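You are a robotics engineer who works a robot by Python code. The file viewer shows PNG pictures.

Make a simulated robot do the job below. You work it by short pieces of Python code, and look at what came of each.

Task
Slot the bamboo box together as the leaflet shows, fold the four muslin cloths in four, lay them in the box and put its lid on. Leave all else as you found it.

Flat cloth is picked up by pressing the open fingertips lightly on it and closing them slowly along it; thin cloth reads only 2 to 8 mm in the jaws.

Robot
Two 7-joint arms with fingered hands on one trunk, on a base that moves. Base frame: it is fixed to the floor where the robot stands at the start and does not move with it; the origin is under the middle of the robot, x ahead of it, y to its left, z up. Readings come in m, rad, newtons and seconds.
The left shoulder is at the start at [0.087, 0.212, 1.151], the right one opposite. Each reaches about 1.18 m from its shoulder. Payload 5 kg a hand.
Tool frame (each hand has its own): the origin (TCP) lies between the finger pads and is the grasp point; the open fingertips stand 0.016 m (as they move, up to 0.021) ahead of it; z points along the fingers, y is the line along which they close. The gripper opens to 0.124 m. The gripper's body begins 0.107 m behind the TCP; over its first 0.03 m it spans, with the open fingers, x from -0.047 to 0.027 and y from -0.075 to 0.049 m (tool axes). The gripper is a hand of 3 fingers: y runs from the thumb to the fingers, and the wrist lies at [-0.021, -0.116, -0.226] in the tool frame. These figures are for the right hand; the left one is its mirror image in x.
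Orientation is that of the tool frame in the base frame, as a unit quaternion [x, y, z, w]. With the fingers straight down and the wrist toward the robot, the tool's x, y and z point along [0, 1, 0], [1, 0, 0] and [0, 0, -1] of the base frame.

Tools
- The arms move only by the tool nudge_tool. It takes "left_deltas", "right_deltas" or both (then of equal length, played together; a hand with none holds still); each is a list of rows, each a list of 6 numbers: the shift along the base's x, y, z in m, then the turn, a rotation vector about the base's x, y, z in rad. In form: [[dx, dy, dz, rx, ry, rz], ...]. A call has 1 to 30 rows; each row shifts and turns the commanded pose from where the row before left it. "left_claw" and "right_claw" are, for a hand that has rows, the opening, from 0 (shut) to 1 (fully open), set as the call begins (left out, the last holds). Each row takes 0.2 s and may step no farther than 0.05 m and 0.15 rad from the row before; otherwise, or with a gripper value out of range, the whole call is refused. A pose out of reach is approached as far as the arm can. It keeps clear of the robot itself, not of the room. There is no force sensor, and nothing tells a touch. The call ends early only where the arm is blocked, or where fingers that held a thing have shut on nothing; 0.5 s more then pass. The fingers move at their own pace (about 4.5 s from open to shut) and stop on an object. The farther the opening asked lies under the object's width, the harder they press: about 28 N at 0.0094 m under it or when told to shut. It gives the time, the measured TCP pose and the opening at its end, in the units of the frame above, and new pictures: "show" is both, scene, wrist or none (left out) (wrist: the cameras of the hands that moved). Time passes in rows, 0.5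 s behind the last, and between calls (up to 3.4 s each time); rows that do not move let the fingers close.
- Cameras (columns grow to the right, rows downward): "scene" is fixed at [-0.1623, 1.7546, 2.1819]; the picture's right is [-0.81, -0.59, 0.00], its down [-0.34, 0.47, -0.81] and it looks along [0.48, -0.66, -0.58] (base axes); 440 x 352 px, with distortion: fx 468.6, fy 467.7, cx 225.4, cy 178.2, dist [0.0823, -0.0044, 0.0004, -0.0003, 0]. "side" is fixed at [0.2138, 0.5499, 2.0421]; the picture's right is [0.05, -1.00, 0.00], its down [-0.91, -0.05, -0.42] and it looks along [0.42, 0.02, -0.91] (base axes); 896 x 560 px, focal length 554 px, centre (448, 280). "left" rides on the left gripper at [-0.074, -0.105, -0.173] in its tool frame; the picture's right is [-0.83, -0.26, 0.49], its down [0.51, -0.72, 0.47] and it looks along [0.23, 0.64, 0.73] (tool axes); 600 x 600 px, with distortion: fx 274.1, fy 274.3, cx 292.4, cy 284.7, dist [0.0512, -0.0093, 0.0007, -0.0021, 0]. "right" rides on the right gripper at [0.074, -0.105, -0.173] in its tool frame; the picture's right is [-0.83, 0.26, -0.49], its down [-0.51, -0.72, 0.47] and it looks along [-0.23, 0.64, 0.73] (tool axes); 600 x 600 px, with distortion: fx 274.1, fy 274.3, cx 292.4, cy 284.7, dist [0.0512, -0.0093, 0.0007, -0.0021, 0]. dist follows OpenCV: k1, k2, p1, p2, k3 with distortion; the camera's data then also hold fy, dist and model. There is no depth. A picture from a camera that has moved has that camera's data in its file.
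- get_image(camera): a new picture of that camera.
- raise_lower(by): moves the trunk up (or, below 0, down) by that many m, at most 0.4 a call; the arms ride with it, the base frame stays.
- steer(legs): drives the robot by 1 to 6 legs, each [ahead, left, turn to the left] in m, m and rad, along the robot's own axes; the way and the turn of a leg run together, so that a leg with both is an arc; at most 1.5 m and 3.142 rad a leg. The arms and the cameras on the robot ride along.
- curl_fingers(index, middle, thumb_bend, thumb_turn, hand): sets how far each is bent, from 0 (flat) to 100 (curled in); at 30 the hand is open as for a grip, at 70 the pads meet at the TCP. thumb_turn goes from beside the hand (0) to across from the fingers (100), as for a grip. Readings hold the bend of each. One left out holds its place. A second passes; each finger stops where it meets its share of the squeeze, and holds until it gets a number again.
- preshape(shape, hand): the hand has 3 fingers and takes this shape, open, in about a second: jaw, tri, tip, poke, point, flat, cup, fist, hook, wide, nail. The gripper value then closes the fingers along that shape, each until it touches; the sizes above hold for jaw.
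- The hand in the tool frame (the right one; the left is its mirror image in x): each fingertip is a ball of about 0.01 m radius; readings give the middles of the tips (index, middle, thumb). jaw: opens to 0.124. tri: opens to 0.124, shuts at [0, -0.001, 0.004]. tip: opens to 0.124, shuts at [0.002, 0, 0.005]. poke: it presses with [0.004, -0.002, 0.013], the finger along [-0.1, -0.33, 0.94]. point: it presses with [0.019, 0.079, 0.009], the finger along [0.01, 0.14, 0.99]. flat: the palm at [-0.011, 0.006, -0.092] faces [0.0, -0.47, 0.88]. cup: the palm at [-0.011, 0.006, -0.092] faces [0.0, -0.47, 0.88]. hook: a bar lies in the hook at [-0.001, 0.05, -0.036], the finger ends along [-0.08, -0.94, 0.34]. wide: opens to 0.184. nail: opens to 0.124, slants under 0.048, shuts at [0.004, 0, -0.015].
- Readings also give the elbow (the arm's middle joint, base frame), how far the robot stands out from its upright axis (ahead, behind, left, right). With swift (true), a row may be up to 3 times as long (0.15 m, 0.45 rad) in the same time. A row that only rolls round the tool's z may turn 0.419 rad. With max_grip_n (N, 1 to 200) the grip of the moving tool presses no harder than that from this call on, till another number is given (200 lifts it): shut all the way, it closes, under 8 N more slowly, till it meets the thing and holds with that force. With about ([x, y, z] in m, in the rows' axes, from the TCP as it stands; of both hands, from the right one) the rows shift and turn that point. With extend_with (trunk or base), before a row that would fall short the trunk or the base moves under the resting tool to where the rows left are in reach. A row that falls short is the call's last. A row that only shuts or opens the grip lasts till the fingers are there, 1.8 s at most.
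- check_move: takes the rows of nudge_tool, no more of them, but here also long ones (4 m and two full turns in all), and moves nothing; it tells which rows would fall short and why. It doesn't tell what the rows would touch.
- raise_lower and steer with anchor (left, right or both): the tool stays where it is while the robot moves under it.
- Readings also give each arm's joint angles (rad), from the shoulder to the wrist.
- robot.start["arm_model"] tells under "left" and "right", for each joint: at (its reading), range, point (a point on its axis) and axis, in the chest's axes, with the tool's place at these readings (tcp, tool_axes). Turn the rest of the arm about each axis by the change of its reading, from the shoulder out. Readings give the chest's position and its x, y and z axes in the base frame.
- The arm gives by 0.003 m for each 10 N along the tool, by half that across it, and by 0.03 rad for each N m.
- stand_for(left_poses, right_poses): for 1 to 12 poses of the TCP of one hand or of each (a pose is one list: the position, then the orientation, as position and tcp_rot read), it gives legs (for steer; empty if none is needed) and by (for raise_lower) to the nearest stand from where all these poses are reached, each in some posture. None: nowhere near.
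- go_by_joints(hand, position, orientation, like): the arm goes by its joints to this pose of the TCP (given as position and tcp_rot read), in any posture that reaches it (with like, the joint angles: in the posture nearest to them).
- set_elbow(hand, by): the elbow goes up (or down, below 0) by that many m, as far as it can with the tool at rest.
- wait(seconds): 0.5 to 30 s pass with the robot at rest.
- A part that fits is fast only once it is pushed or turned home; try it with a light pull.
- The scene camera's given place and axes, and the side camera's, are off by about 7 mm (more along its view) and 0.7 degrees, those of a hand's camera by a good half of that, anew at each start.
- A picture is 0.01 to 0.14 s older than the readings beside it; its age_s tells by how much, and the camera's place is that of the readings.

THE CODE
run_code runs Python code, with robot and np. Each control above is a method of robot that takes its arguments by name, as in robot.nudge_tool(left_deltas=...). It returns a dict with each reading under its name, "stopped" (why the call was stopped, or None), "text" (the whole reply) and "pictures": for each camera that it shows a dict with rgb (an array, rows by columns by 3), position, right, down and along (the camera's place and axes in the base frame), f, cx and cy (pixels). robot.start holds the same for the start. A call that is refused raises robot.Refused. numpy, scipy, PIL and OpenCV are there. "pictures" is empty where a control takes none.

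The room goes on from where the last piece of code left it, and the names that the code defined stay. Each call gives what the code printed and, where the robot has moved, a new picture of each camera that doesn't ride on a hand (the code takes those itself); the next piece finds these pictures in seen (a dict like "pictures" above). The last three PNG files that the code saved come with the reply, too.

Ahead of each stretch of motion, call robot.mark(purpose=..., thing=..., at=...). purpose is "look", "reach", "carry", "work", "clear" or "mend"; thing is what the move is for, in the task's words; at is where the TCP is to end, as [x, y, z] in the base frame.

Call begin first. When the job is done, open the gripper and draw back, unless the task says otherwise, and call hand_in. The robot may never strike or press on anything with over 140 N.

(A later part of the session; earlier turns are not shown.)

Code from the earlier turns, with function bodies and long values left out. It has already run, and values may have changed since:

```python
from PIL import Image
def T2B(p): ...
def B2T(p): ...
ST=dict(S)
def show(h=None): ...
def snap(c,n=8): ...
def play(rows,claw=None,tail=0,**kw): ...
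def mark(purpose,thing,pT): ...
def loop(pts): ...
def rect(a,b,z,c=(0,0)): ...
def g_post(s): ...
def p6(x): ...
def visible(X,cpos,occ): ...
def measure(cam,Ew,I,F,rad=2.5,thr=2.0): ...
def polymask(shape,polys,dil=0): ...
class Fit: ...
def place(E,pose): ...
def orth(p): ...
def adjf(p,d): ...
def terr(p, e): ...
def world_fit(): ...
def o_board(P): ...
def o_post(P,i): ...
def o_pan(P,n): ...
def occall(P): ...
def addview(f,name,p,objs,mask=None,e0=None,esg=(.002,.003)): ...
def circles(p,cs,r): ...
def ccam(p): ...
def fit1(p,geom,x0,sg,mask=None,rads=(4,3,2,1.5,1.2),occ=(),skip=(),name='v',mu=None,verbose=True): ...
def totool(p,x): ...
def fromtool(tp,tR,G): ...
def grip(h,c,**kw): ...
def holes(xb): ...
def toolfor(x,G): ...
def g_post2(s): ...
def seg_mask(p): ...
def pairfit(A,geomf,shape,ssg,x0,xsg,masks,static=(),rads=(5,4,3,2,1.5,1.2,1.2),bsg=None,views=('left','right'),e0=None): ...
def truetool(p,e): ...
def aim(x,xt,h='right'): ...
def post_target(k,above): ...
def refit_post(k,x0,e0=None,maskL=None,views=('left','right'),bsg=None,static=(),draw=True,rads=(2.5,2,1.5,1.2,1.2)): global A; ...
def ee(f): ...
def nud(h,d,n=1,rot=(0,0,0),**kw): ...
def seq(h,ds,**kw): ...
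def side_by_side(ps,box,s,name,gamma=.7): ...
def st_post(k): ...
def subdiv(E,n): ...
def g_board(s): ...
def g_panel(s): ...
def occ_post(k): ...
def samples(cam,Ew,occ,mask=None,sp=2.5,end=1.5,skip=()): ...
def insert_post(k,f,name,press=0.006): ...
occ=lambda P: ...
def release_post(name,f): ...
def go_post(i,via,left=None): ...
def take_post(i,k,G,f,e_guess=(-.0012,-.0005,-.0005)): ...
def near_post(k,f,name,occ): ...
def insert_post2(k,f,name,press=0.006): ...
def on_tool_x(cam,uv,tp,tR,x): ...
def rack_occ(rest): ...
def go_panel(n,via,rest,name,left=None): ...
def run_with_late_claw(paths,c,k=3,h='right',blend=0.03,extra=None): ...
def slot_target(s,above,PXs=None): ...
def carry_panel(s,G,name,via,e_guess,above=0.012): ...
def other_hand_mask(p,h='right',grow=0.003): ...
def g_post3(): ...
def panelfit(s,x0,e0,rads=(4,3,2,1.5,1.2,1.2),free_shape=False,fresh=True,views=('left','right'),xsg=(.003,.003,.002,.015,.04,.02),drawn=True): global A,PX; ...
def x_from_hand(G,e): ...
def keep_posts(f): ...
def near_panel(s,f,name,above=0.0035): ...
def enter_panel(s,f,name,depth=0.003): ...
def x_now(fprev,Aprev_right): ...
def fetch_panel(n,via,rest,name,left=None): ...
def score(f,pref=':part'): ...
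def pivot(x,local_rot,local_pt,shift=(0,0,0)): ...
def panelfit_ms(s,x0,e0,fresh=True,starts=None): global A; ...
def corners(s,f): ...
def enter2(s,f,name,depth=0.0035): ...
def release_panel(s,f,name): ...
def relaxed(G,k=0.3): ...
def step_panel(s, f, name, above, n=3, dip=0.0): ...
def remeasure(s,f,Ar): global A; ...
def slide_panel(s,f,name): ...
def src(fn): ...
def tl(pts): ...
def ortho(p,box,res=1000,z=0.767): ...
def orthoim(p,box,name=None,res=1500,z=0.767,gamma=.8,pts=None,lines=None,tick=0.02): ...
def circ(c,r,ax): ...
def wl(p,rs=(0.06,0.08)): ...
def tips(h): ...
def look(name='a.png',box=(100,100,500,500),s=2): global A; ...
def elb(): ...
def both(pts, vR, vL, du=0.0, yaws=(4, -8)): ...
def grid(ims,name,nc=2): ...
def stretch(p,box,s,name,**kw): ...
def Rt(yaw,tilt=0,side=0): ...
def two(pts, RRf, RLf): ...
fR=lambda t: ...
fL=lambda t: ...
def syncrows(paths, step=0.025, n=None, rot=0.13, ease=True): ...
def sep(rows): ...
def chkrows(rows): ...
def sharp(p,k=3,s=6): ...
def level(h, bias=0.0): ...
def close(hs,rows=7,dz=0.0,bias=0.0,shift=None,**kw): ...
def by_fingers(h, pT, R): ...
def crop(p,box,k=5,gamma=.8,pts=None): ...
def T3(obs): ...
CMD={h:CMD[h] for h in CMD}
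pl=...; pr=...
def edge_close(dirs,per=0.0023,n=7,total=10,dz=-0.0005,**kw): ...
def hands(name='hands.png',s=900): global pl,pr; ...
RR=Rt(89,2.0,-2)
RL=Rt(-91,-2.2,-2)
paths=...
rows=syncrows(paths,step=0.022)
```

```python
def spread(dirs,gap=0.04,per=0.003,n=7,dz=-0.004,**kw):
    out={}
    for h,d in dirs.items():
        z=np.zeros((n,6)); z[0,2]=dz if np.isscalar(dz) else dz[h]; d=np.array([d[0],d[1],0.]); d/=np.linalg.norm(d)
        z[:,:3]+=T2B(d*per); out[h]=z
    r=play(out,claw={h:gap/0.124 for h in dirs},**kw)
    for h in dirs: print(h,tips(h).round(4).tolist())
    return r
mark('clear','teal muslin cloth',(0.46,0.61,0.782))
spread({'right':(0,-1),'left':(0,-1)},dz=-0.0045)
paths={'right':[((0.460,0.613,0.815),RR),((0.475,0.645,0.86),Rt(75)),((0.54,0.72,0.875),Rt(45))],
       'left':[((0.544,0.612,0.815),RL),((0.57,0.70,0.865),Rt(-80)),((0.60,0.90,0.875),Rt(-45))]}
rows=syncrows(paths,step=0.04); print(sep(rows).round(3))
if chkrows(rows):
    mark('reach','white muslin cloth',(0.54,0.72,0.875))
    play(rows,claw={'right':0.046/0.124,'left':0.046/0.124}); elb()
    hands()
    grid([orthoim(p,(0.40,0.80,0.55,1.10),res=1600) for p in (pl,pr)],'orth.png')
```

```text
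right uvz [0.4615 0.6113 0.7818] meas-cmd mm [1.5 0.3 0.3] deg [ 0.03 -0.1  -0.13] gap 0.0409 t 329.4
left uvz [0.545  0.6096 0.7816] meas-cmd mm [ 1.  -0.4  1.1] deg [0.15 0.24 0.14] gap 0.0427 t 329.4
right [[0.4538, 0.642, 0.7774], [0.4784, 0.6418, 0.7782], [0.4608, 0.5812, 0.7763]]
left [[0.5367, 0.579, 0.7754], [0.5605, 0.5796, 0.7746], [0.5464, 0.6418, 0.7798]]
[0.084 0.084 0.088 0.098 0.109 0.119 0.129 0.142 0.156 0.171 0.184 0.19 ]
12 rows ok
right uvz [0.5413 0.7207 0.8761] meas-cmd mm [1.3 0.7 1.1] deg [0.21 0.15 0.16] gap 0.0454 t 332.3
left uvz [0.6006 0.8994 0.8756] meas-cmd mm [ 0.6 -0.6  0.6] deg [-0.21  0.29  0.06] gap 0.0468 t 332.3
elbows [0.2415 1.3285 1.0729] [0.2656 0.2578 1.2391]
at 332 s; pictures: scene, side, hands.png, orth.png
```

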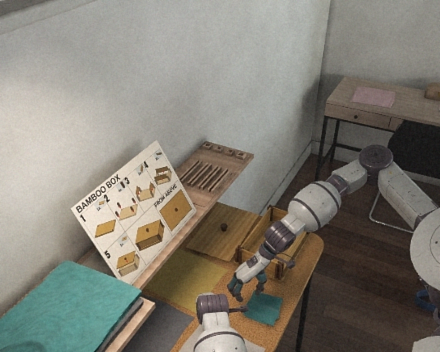

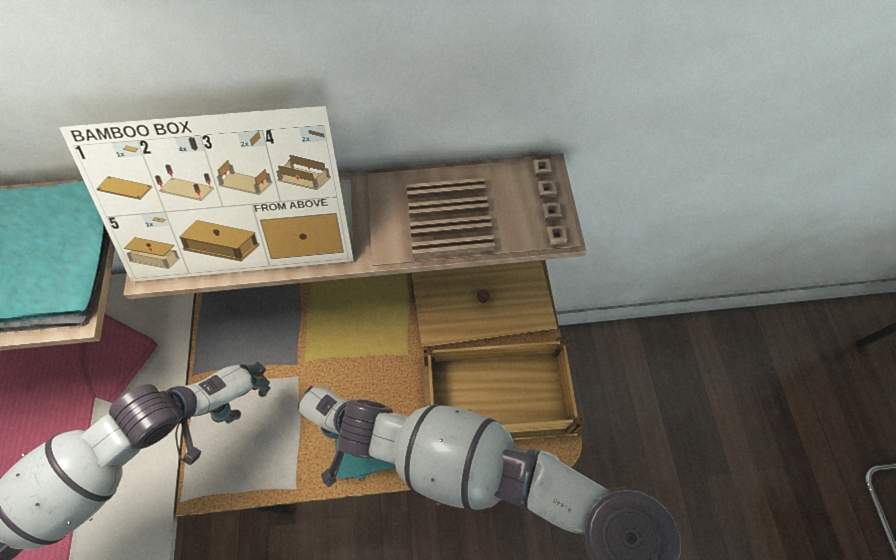

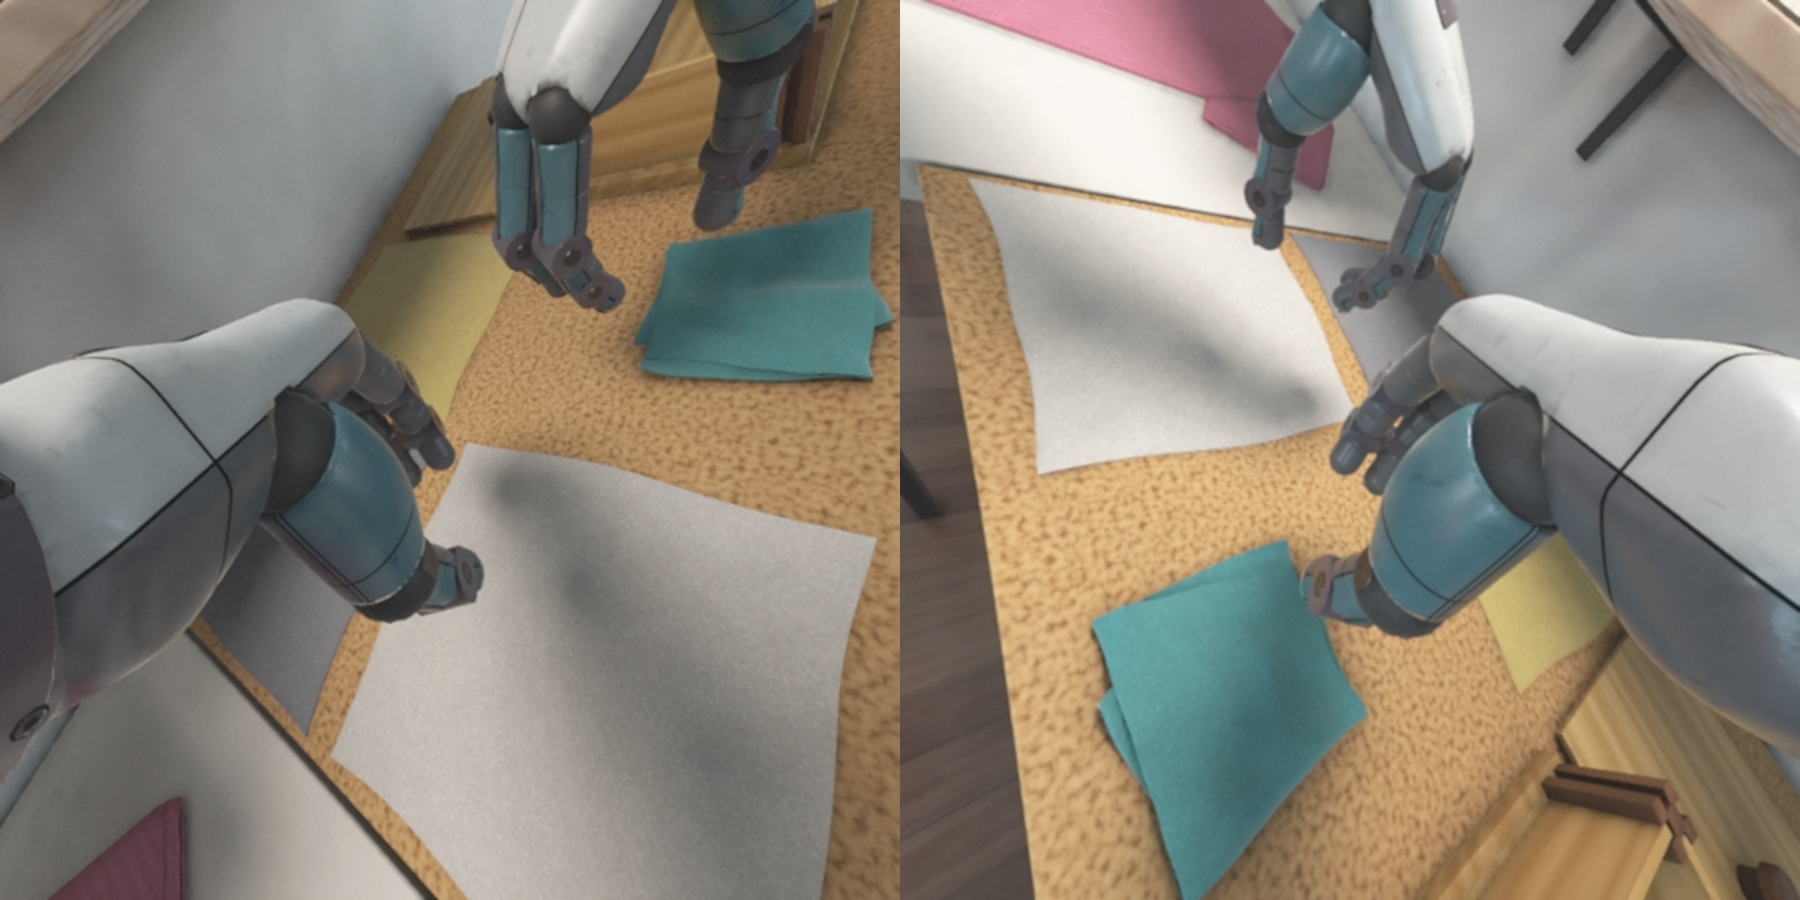

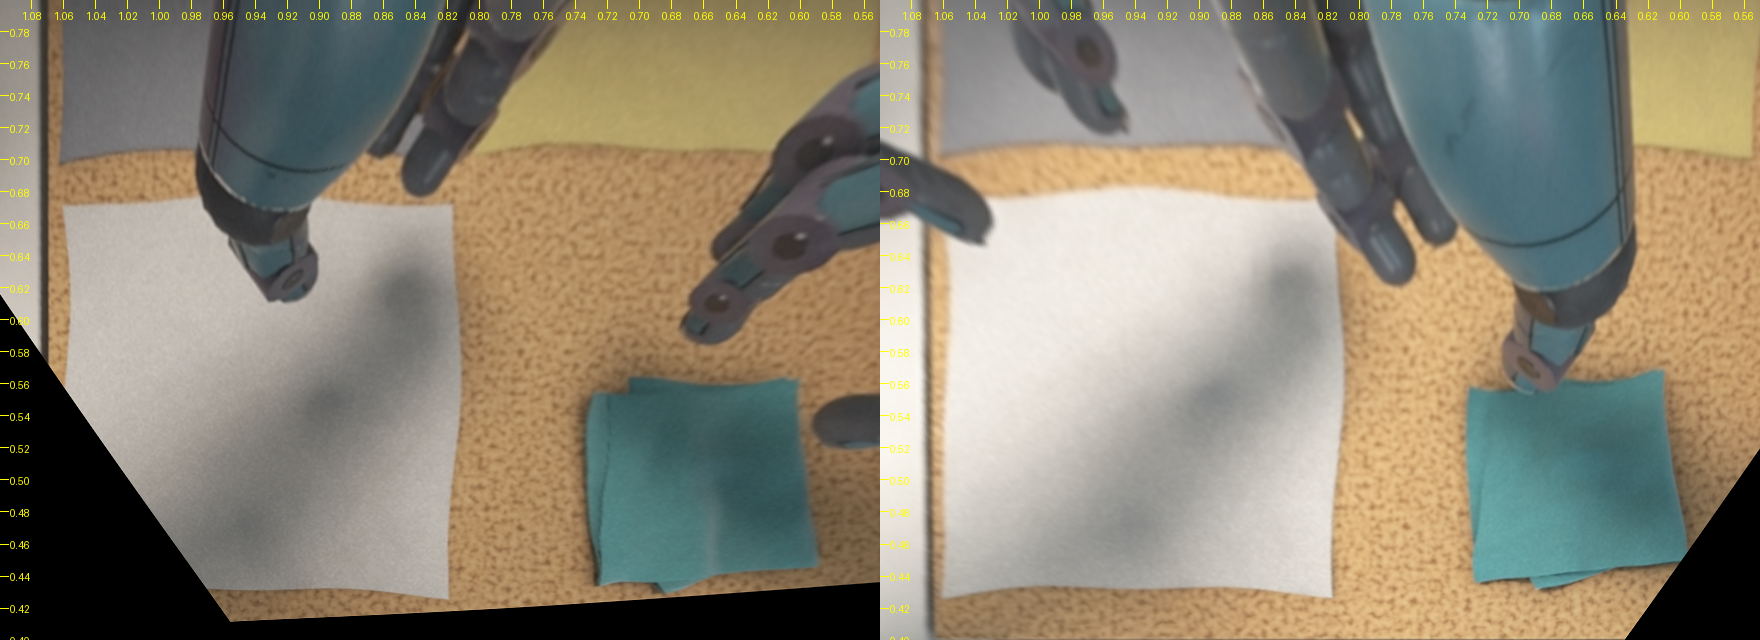

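```python
RR=Rt(8); RL=Rt(-12)
paths={'right':[((0.615,0.815,0.85),Rt(18)),((0.634,0.839,0.812),RR)],
       'left':[((0.628,1.010,0.85),Rt(-20)),((0.633,1.037,0.812),RL)]}
rows=syncrows(paths,step=0.04); print(sep(rows).round(3))
if chkrows(rows):
    mark('reach','white muslin cloth',(0.634,0.839,0.778))
    play(rows); elb()
    if B2T(np.array(ST['left_elbow']))[2]>0.95:
        play(syncrows({'right':[((0.634,0.839,0.778),RR)],'left':[((0.633,1.037,0.777),RL)]},step=0.018)); elb()
    print(tips('right').round(4),tips('left').round(4))
    hands()
```

```text
[0.19  0.191 0.192 0.194 0.196 0.197 0.198]
7 rows ok
right uvz [0.635  0.8396 0.8121] meas-cmd mm [1.  0.6 0.1] deg [-0.16  0.16 -0.21] gap 0.0454 t 334.1
left uvz [0.634  1.0358 0.8132] meas-cmd mm [ 1.  -1.2  1.2] deg [-0.32  0.06 -0.12] gap 0.0468 t 334.1
elbows [0.1896 1.3705 1.061 ] [0.3637 0.4191 1.192 ]
right uvz [0.6353 0.8398 0.7808] meas-cmd mm [1.3 0.8 2.8] deg [-0.16 -0.16  0.05] gap 0.0455 t 335.0
left uvz [0.6337 1.0362 0.7795] meas-cmd mm [ 0.7 -0.8  2.5] deg [-0.38 -0.26  0.37] gap 0.047 t 335.0
elbows [0.1889 1.3674 1.0492] [0.3666 0.425  1.173 ]
[[0.6666 0.8524 0.7754]
 [0.6685 0.8291 0.7759]
 [0.6015 0.8346 0.776 ]] [[0.6643 1.0212 0.7752]
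 [0.6682 1.0451 0.7756]
 [0.6002 1.0433 0.7762]]
at 335 s; pictures: scene, side, hands.png
```

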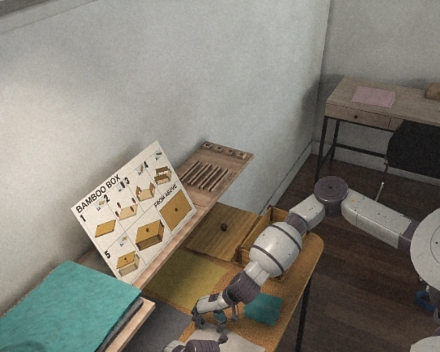

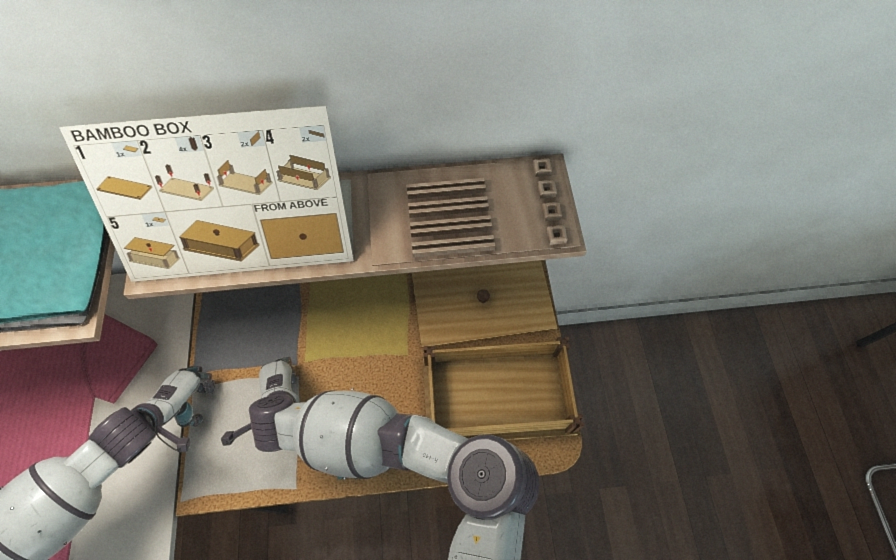

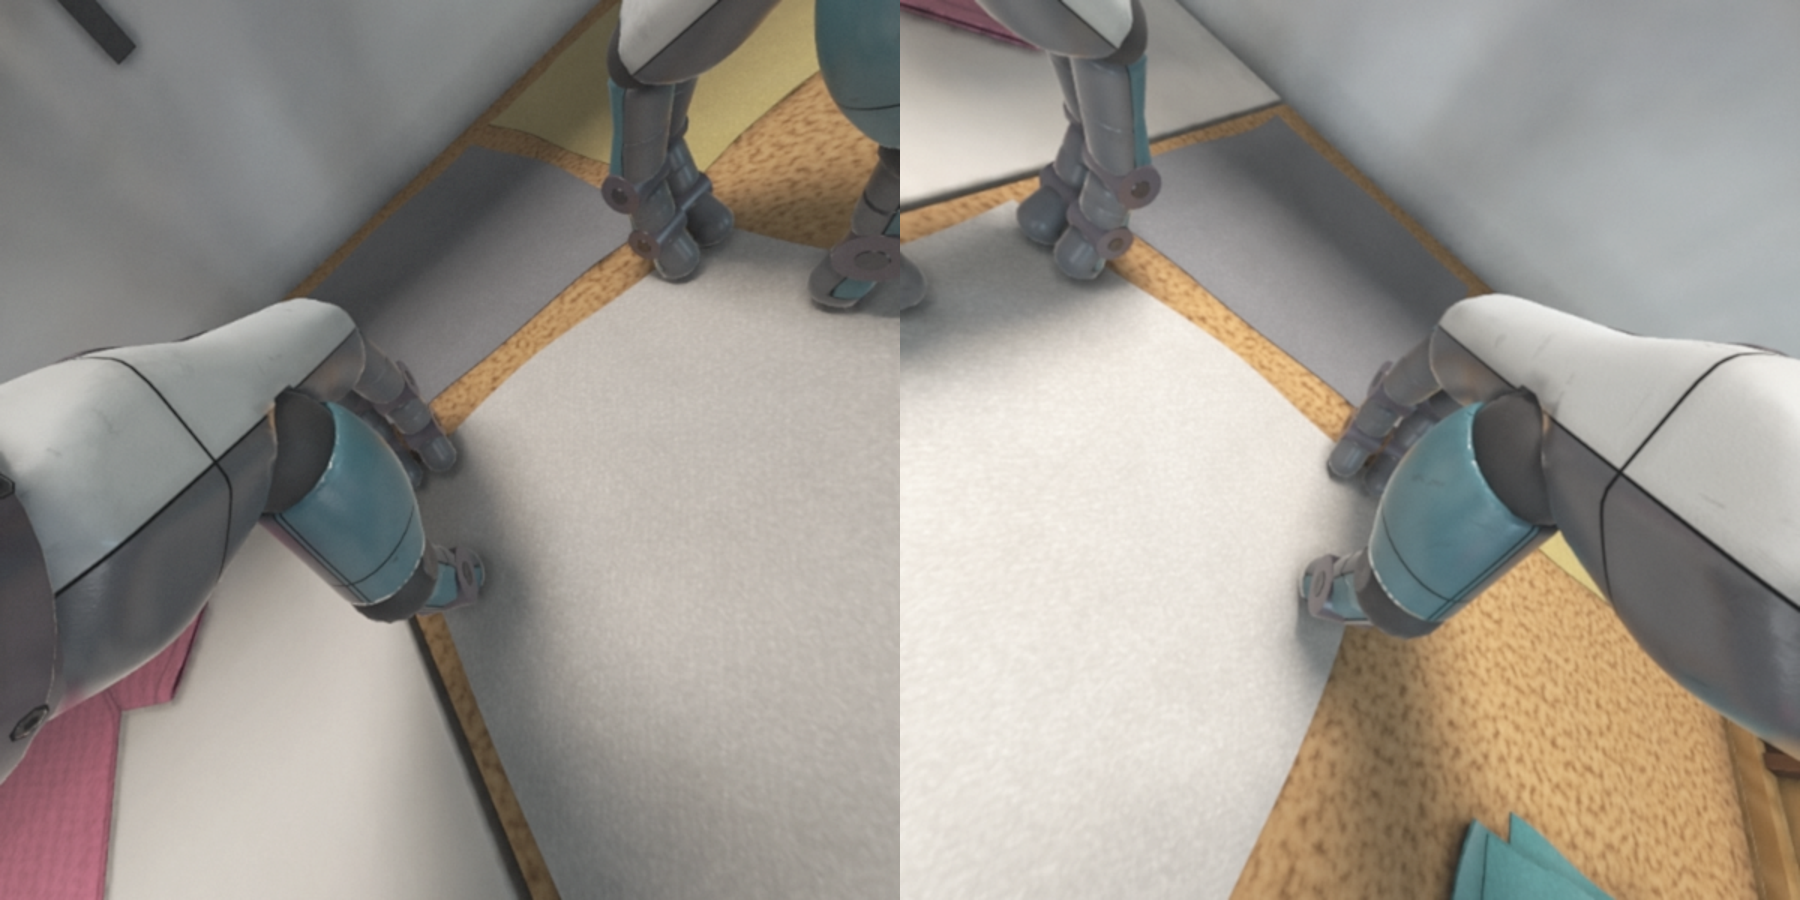

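```python
def close2(bias,rows=9,dz=0.0):
    out={}
    for h,b in bias.items():
        z=np.zeros((rows,6)); z[0,3:]=level(h,b); z[0,2]=dz; out[h]=z
    r=play(out,claw={h:0 for h in bias})
    for h in bias: print(h,tips(h).round(4).tolist())
    return r
close2({'right':0.0004,'left':0.0014})
hands()
```

```text
right uvz [0.6352 0.8409 0.7816] meas-cmd mm [1.2 1.9 3.6] deg [ 0.   -0.18  0.05] gap 0.0 t 337.2
left uvz [0.6341 1.0355 0.78  ] meas-cmd mm [ 1.1 -1.5  3. ] deg [-0.33 -0.39  0.37] gap 0.0128 t 337.2
right [[0.6484, 0.8516, 0.7758], [0.6435, 0.8256, 0.7752], [0.6236, 0.8389, 0.7763]]
left [[0.66, 1.0211, 0.7751], [0.6436, 1.0501, 0.7747], [0.6197, 1.0379, 0.7763]]
at 338 s; pictures: scene, side, hands.png
```

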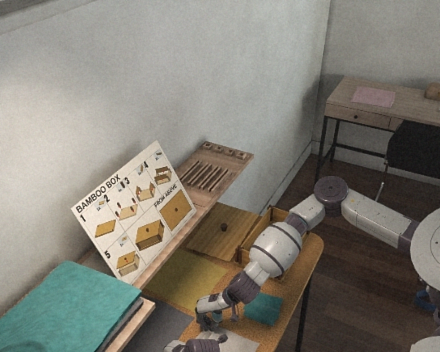

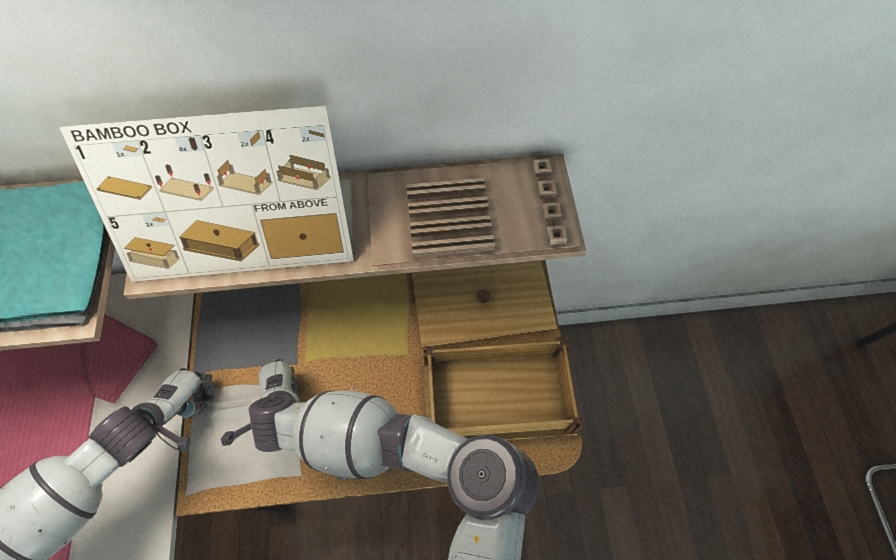

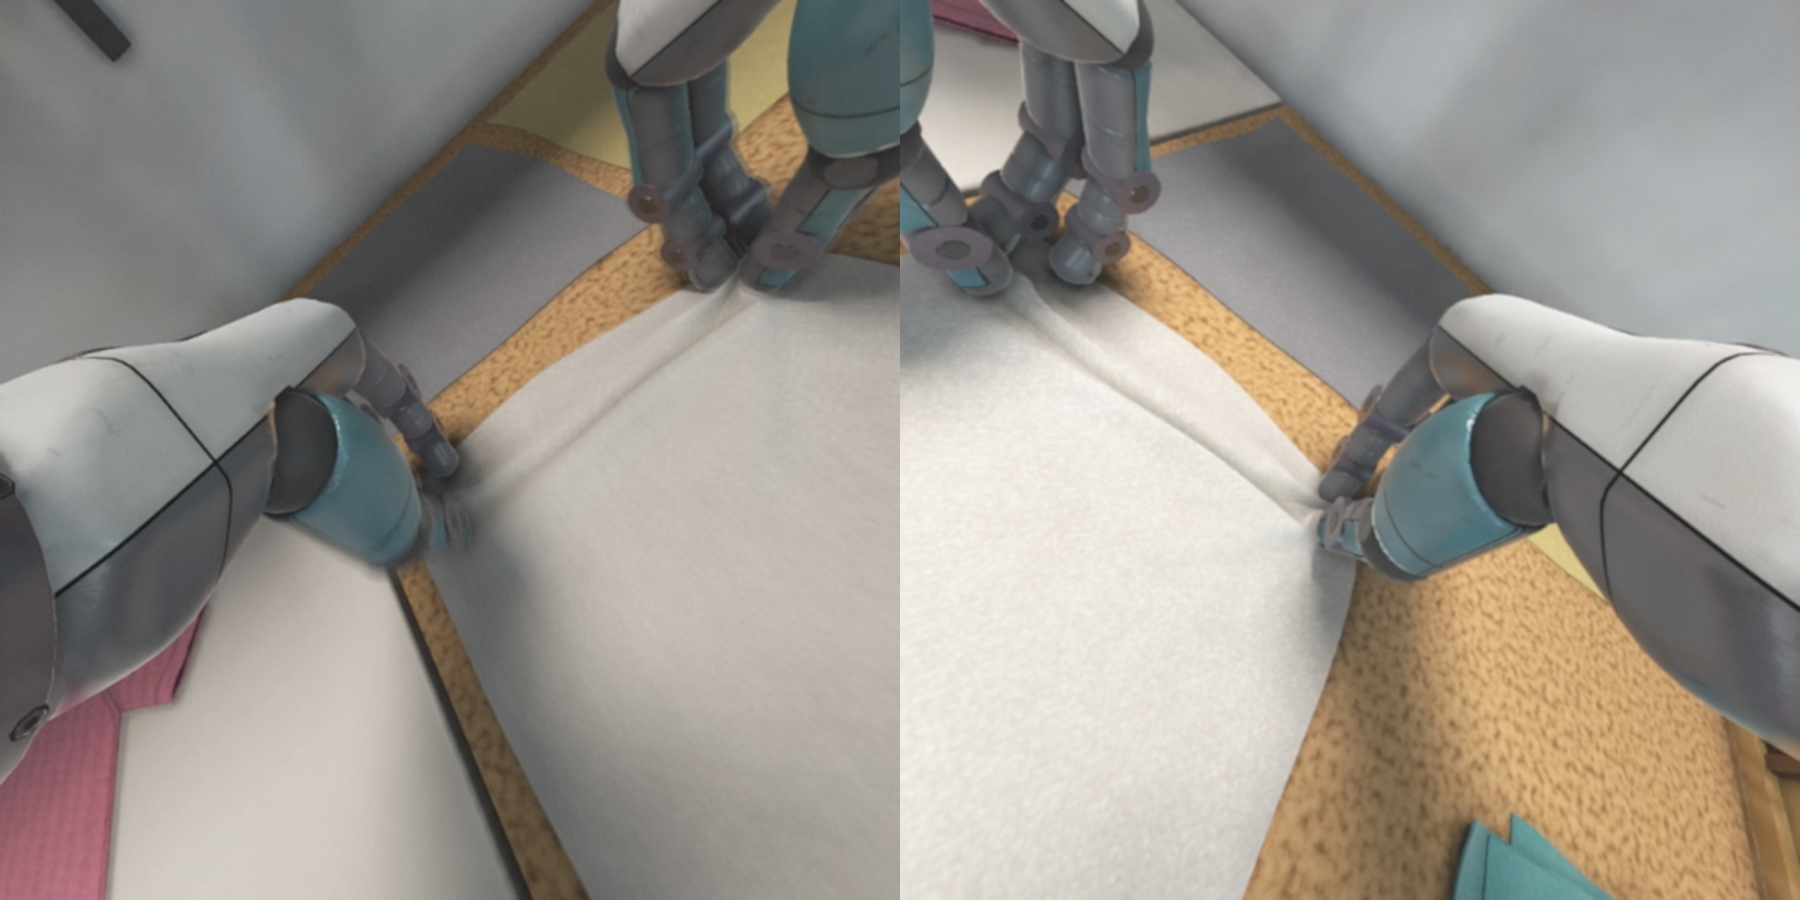

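```python
play({'left':np.array([[0,0,0.0012,0,0,0],[0]*6,[0]*6],float)})
print(tips('left').round(4).tolist(),ST['left_bend'],tips('right').round(4).tolist(),ST['right_bend'])
hands()
```

```text
left uvz [0.6338 1.0361 0.7796] meas-cmd mm [ 0.8 -0.9  1.4] deg [-0.21 -0.17  0.37] gap 0.0011 t 338.8
[[0.6526, 1.0232, 0.7767], [0.6353, 1.0511, 0.7791], [0.6413, 1.0324, 0.7813]] [64.0, 73.0, 70.0, 100.0] [[0.6446, 0.8506, 0.7759], [0.639, 0.8253, 0.777], [0.6274, 0.8407, 0.7778]] [69.0, 71.0, 70.0, 100.0]
at 339 s; pictures: scene, side, hands.png
```

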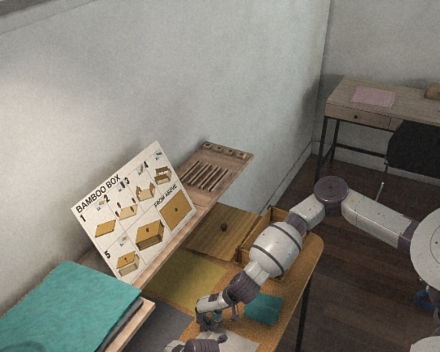

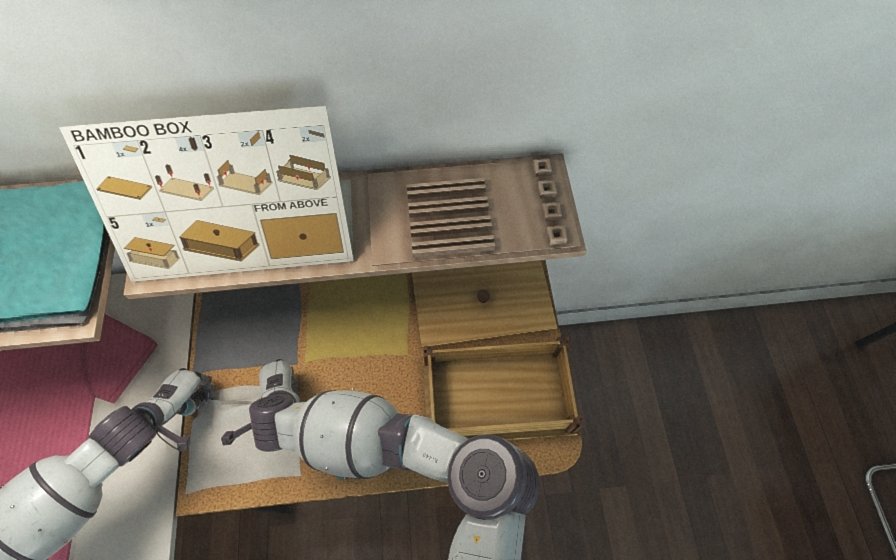

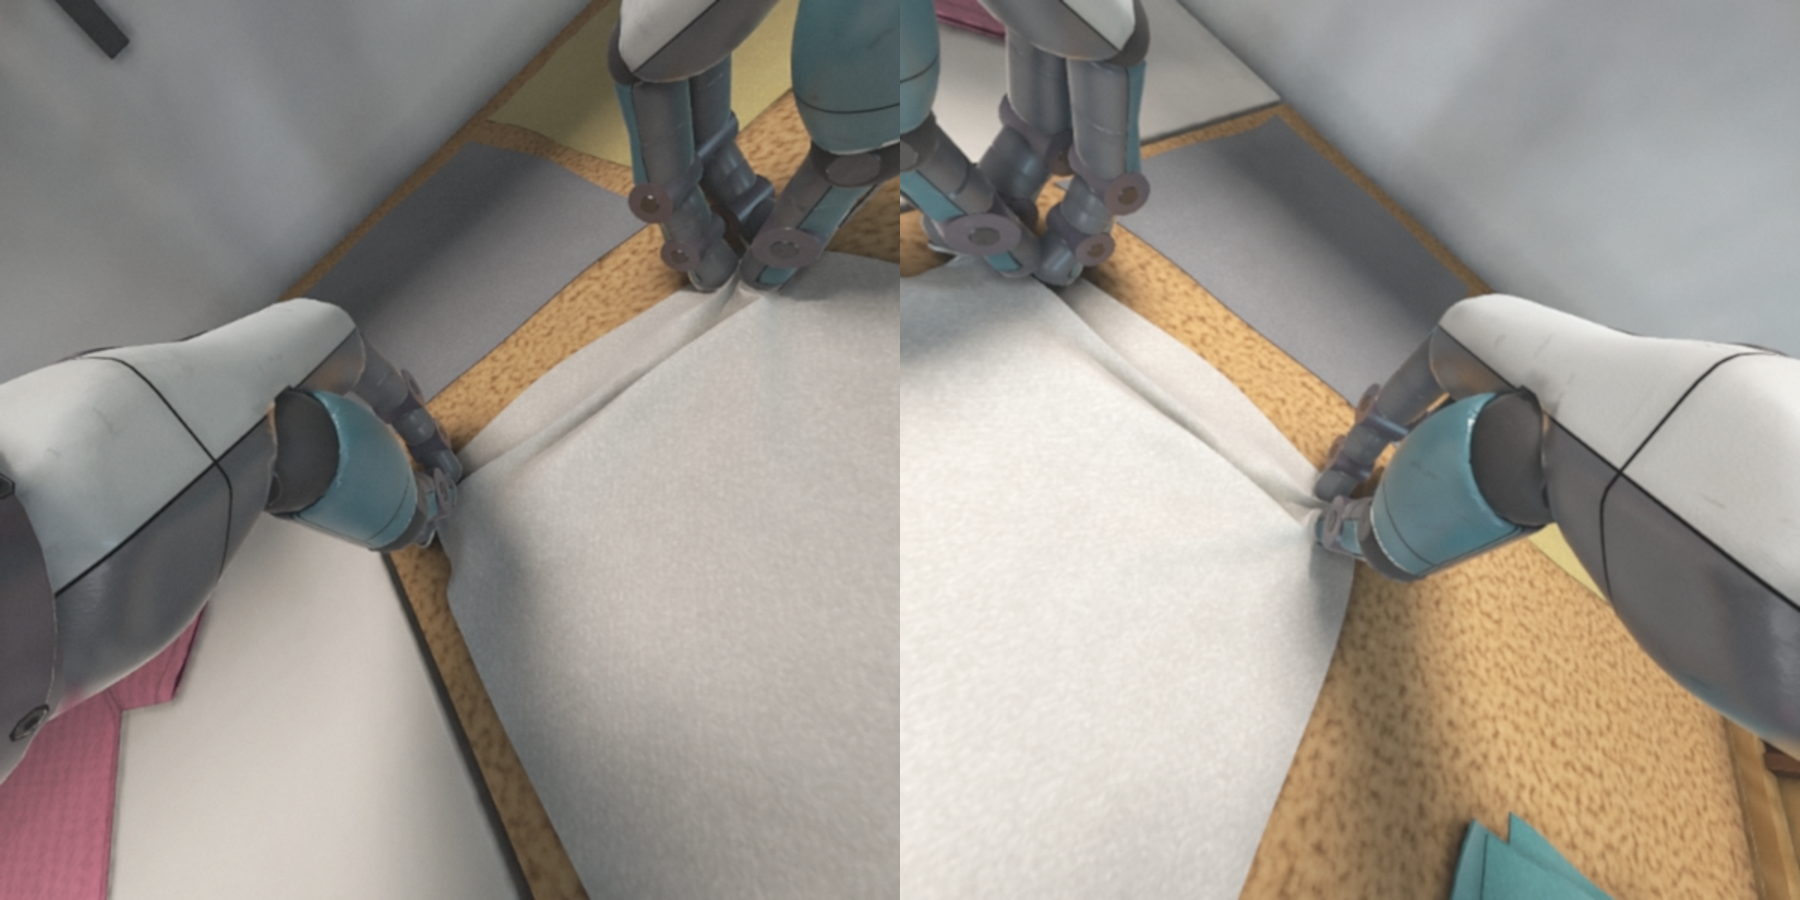

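```python
RR=CMD['right'][1]; RL=CMD['left'][1]
mark('work','white muslin cloth',(0.66,0.825,1.015))
play(syncrows({'right':[((0.634,0.839,0.835),RR)],'left':[((0.633,1.033,0.834),RL)]},step=0.02))
print(tips('left').round(4).tolist(),ST['left_bend'],tips('right').round(4).tolist(),ST['right_bend'])
hands()
```

```text
right uvz [0.6348 0.8393 0.8356] meas-cmd mm [0.8 0.3 0.6] deg [-0.08  0.07 -0.11] gap 0.0 t 339.9
left uvz [0.6333 1.0322 0.8346] meas-cmd mm [ 0.3 -0.8  0.6] deg [-0.21 -0.17  0.37] gap 0.0009 t 339.9
[[0.6521, 1.0194, 0.8317], [0.6333, 1.0482, 0.8333], [0.641, 1.0294, 0.8357]] [64.0, 73.0, 70.0, 100.0] [[0.6441, 0.8504, 0.8307], [0.6384, 0.8251, 0.8318], [0.6273, 0.8408, 0.8329]] [69.0, 72.0, 70.0, 100.0]
at 342 s; pictures: scene, side, hands.png
```

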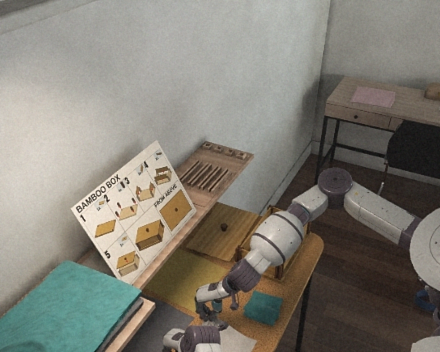

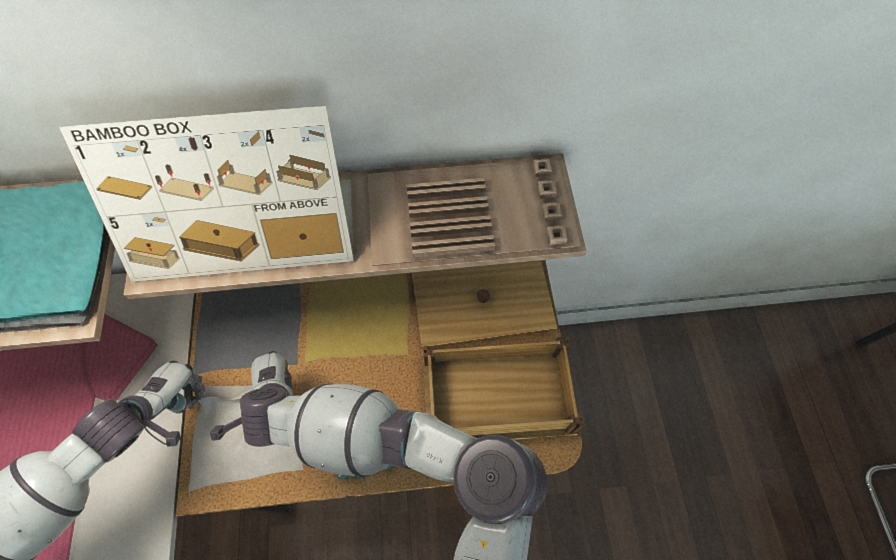

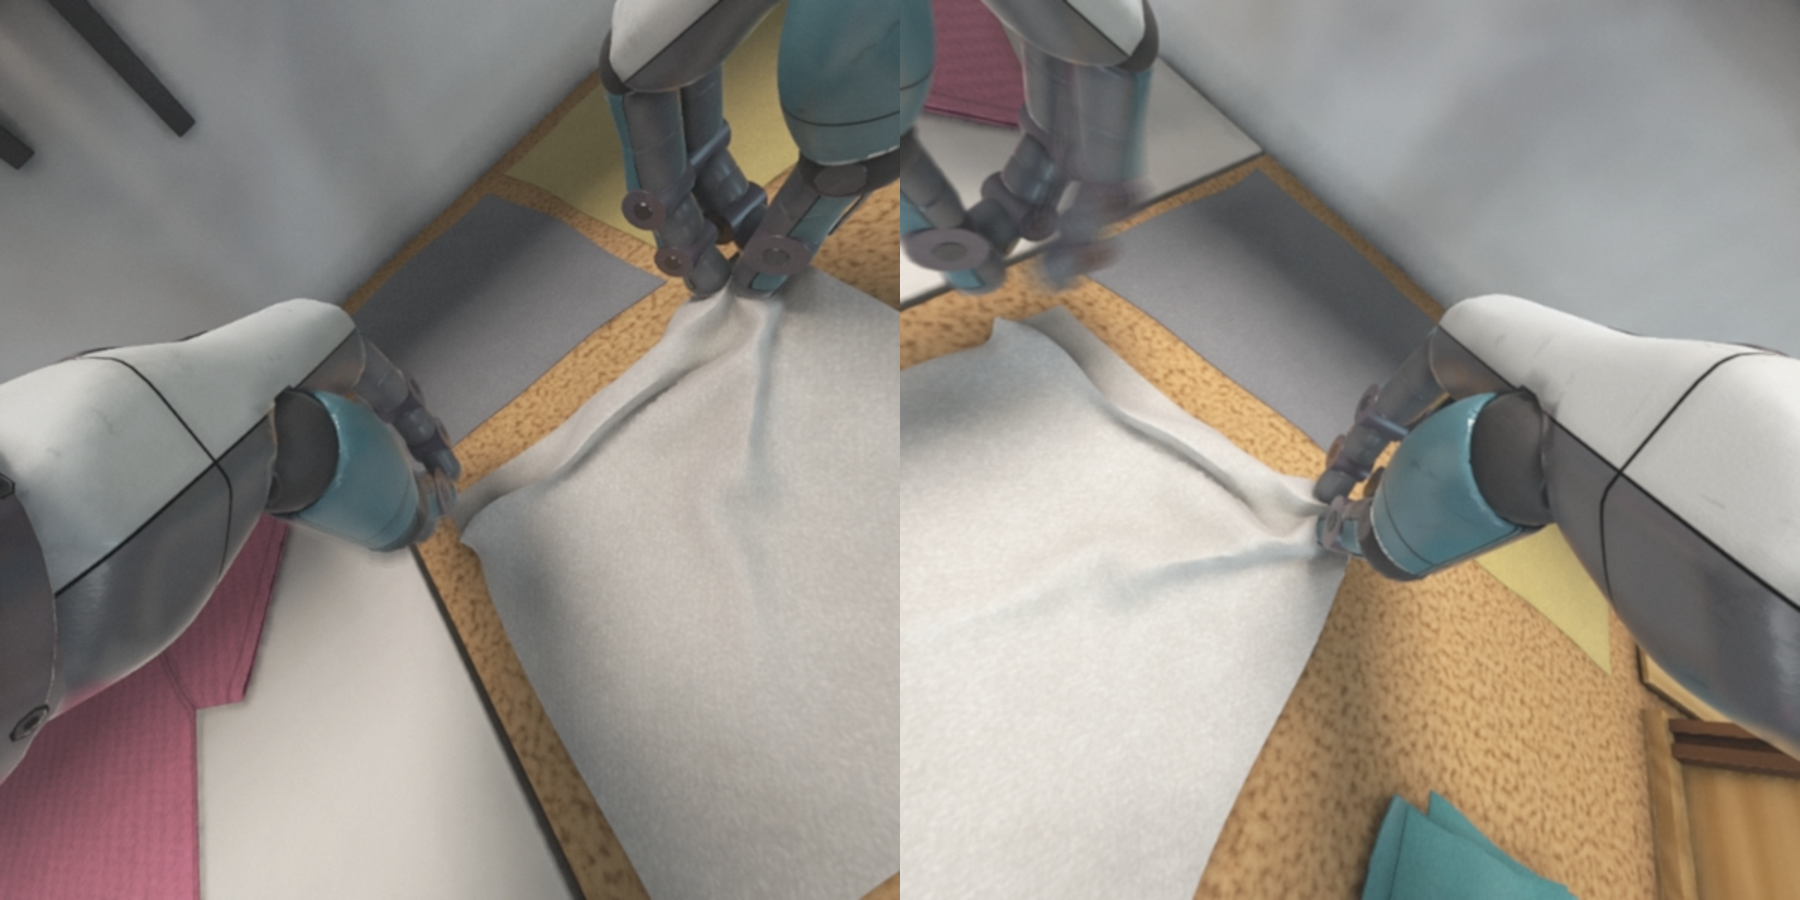

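```python
grid([crop(pl,(260,270,440,450)),crop(pr,(20,150,200,330))],'z.png')
grid([orthoim(p,(0.40,0.75,0.78,1.10),res=2400) for p in (pl,pr)],'orth.png')
show()
```

```text
left uvz [0.6333 1.0322 0.8346] gap 0.0009 q [ 1.82  0.99 -1.34  1.8   1.   -1.05  0.7 ] bend [64.0, 73.0, 70.0, 100.0]
right uvz [0.6348 0.8393 0.8356] gap 0.0 q [ 2.29  0.38 -1.96  1.69  0.99 -1.03  1.42] bend [69.0, 72.0, 70.0, 100.0]
t 339.9 stopped None base [-0.2996, 0.742, 0.154] chest [-0.2298, 0.7509, 1.1632]
at 342 s; pictures: z.png, orth.png
```

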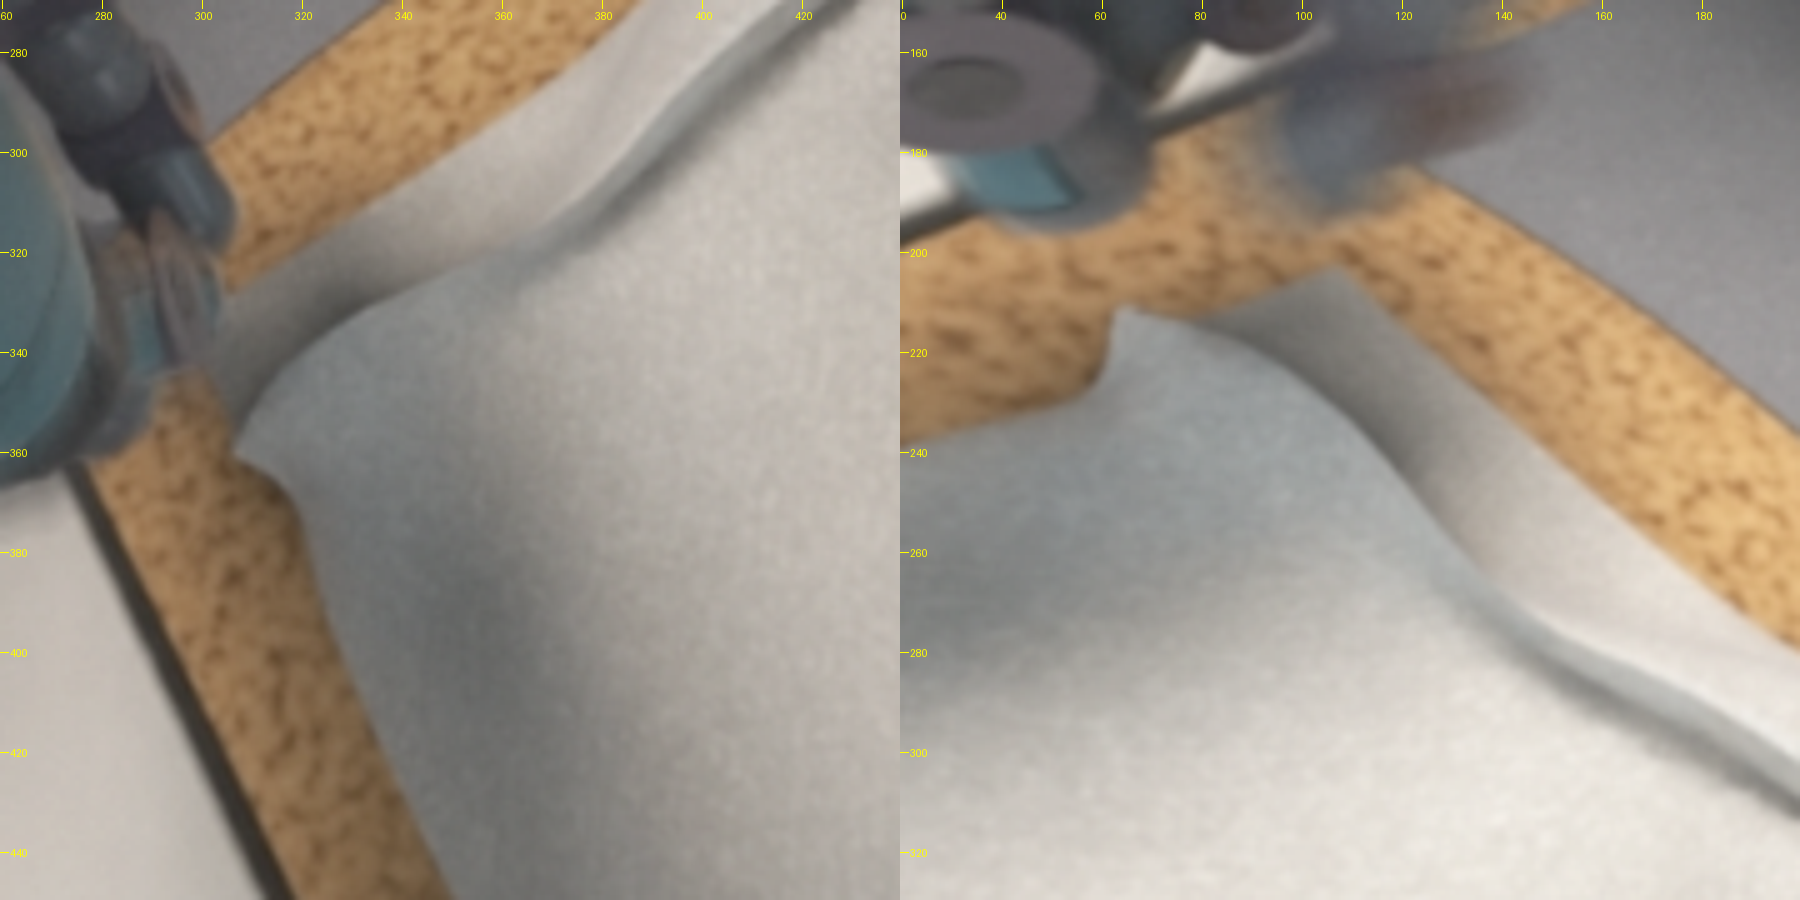

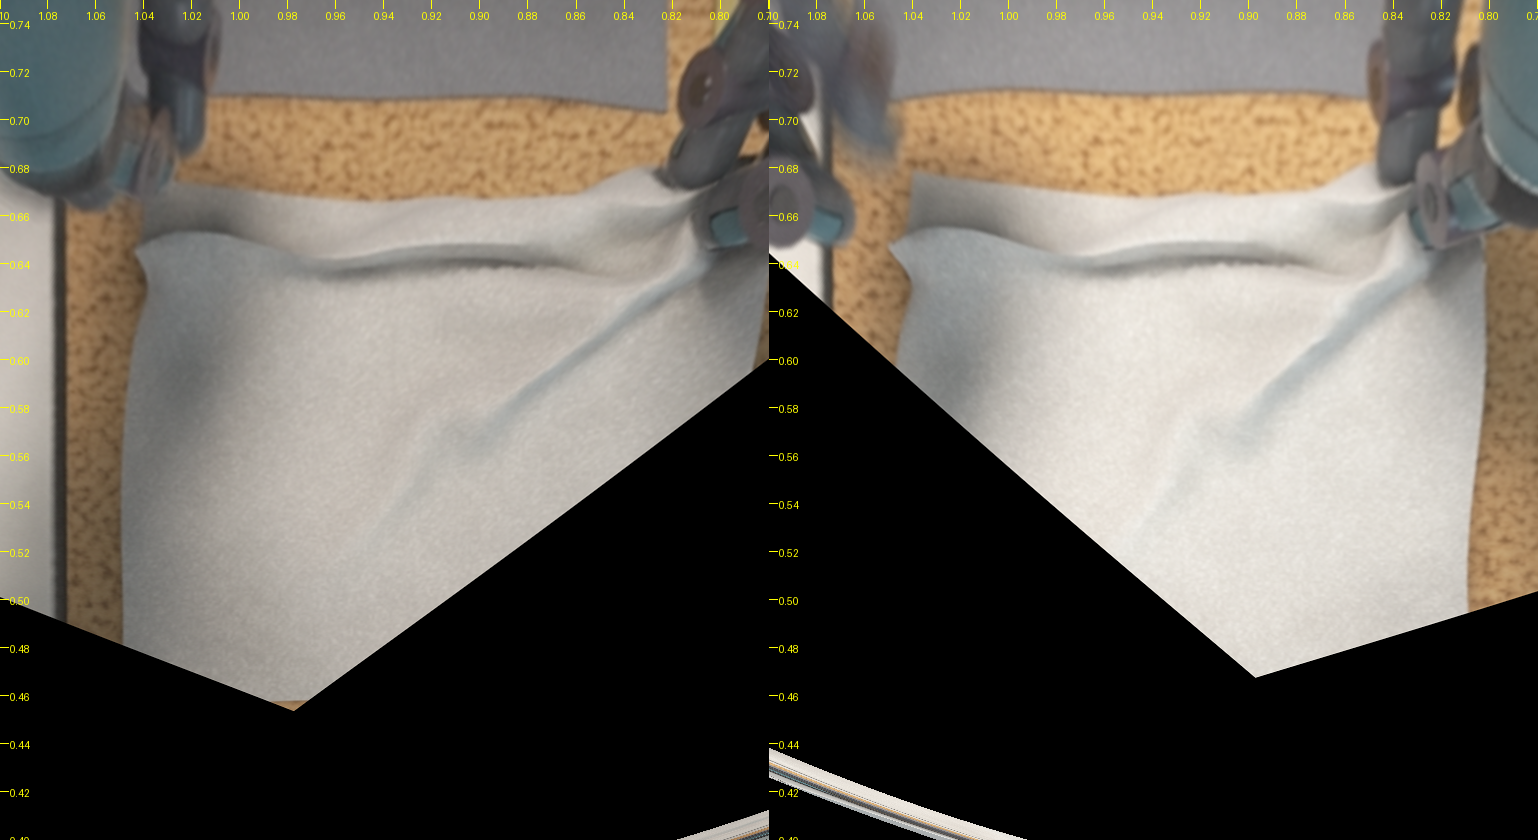

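```python
RL=Rt(-10,0.2)
mark('mend','white muslin cloth',(0.640,1.019,0.778))
r1=syncrows({'left':[((0.640,1.019,0.806),RL)]},n=7)
play(r1,claw={'left':0.042/0.124})
print(tips('left').round(4).tolist())
play(syncrows({'left':[((0.640,1.019,0.778),RL)]},step=0.018))
print(tips('left').round(4).tolist(),ST['left_bend'])
hands()
```

```text
left uvz [0.6409 1.0183 0.8067] meas-cmd mm [ 0.9 -0.7  0.7] deg [-0.31  0.09  0.15] gap 0.0416 t 343.5
[[0.6701, 1.0048, 0.8021], [0.6732, 1.0292, 0.8012], [0.6093, 1.0238, 0.8032]]
left uvz [0.641  1.0183 0.78  ] meas-cmd mm [ 1.  -0.7  2. ] deg [-0.34 -0.07  0.15] gap 0.0416 t 344.5
[[0.6702, 1.0048, 0.7755], [0.6733, 1.0292, 0.7746], [0.6094, 1.0238, 0.7764]] [56.0, 57.0, 56.0, 100.0]
at 347 s; pictures: scene, side, hands.png
```

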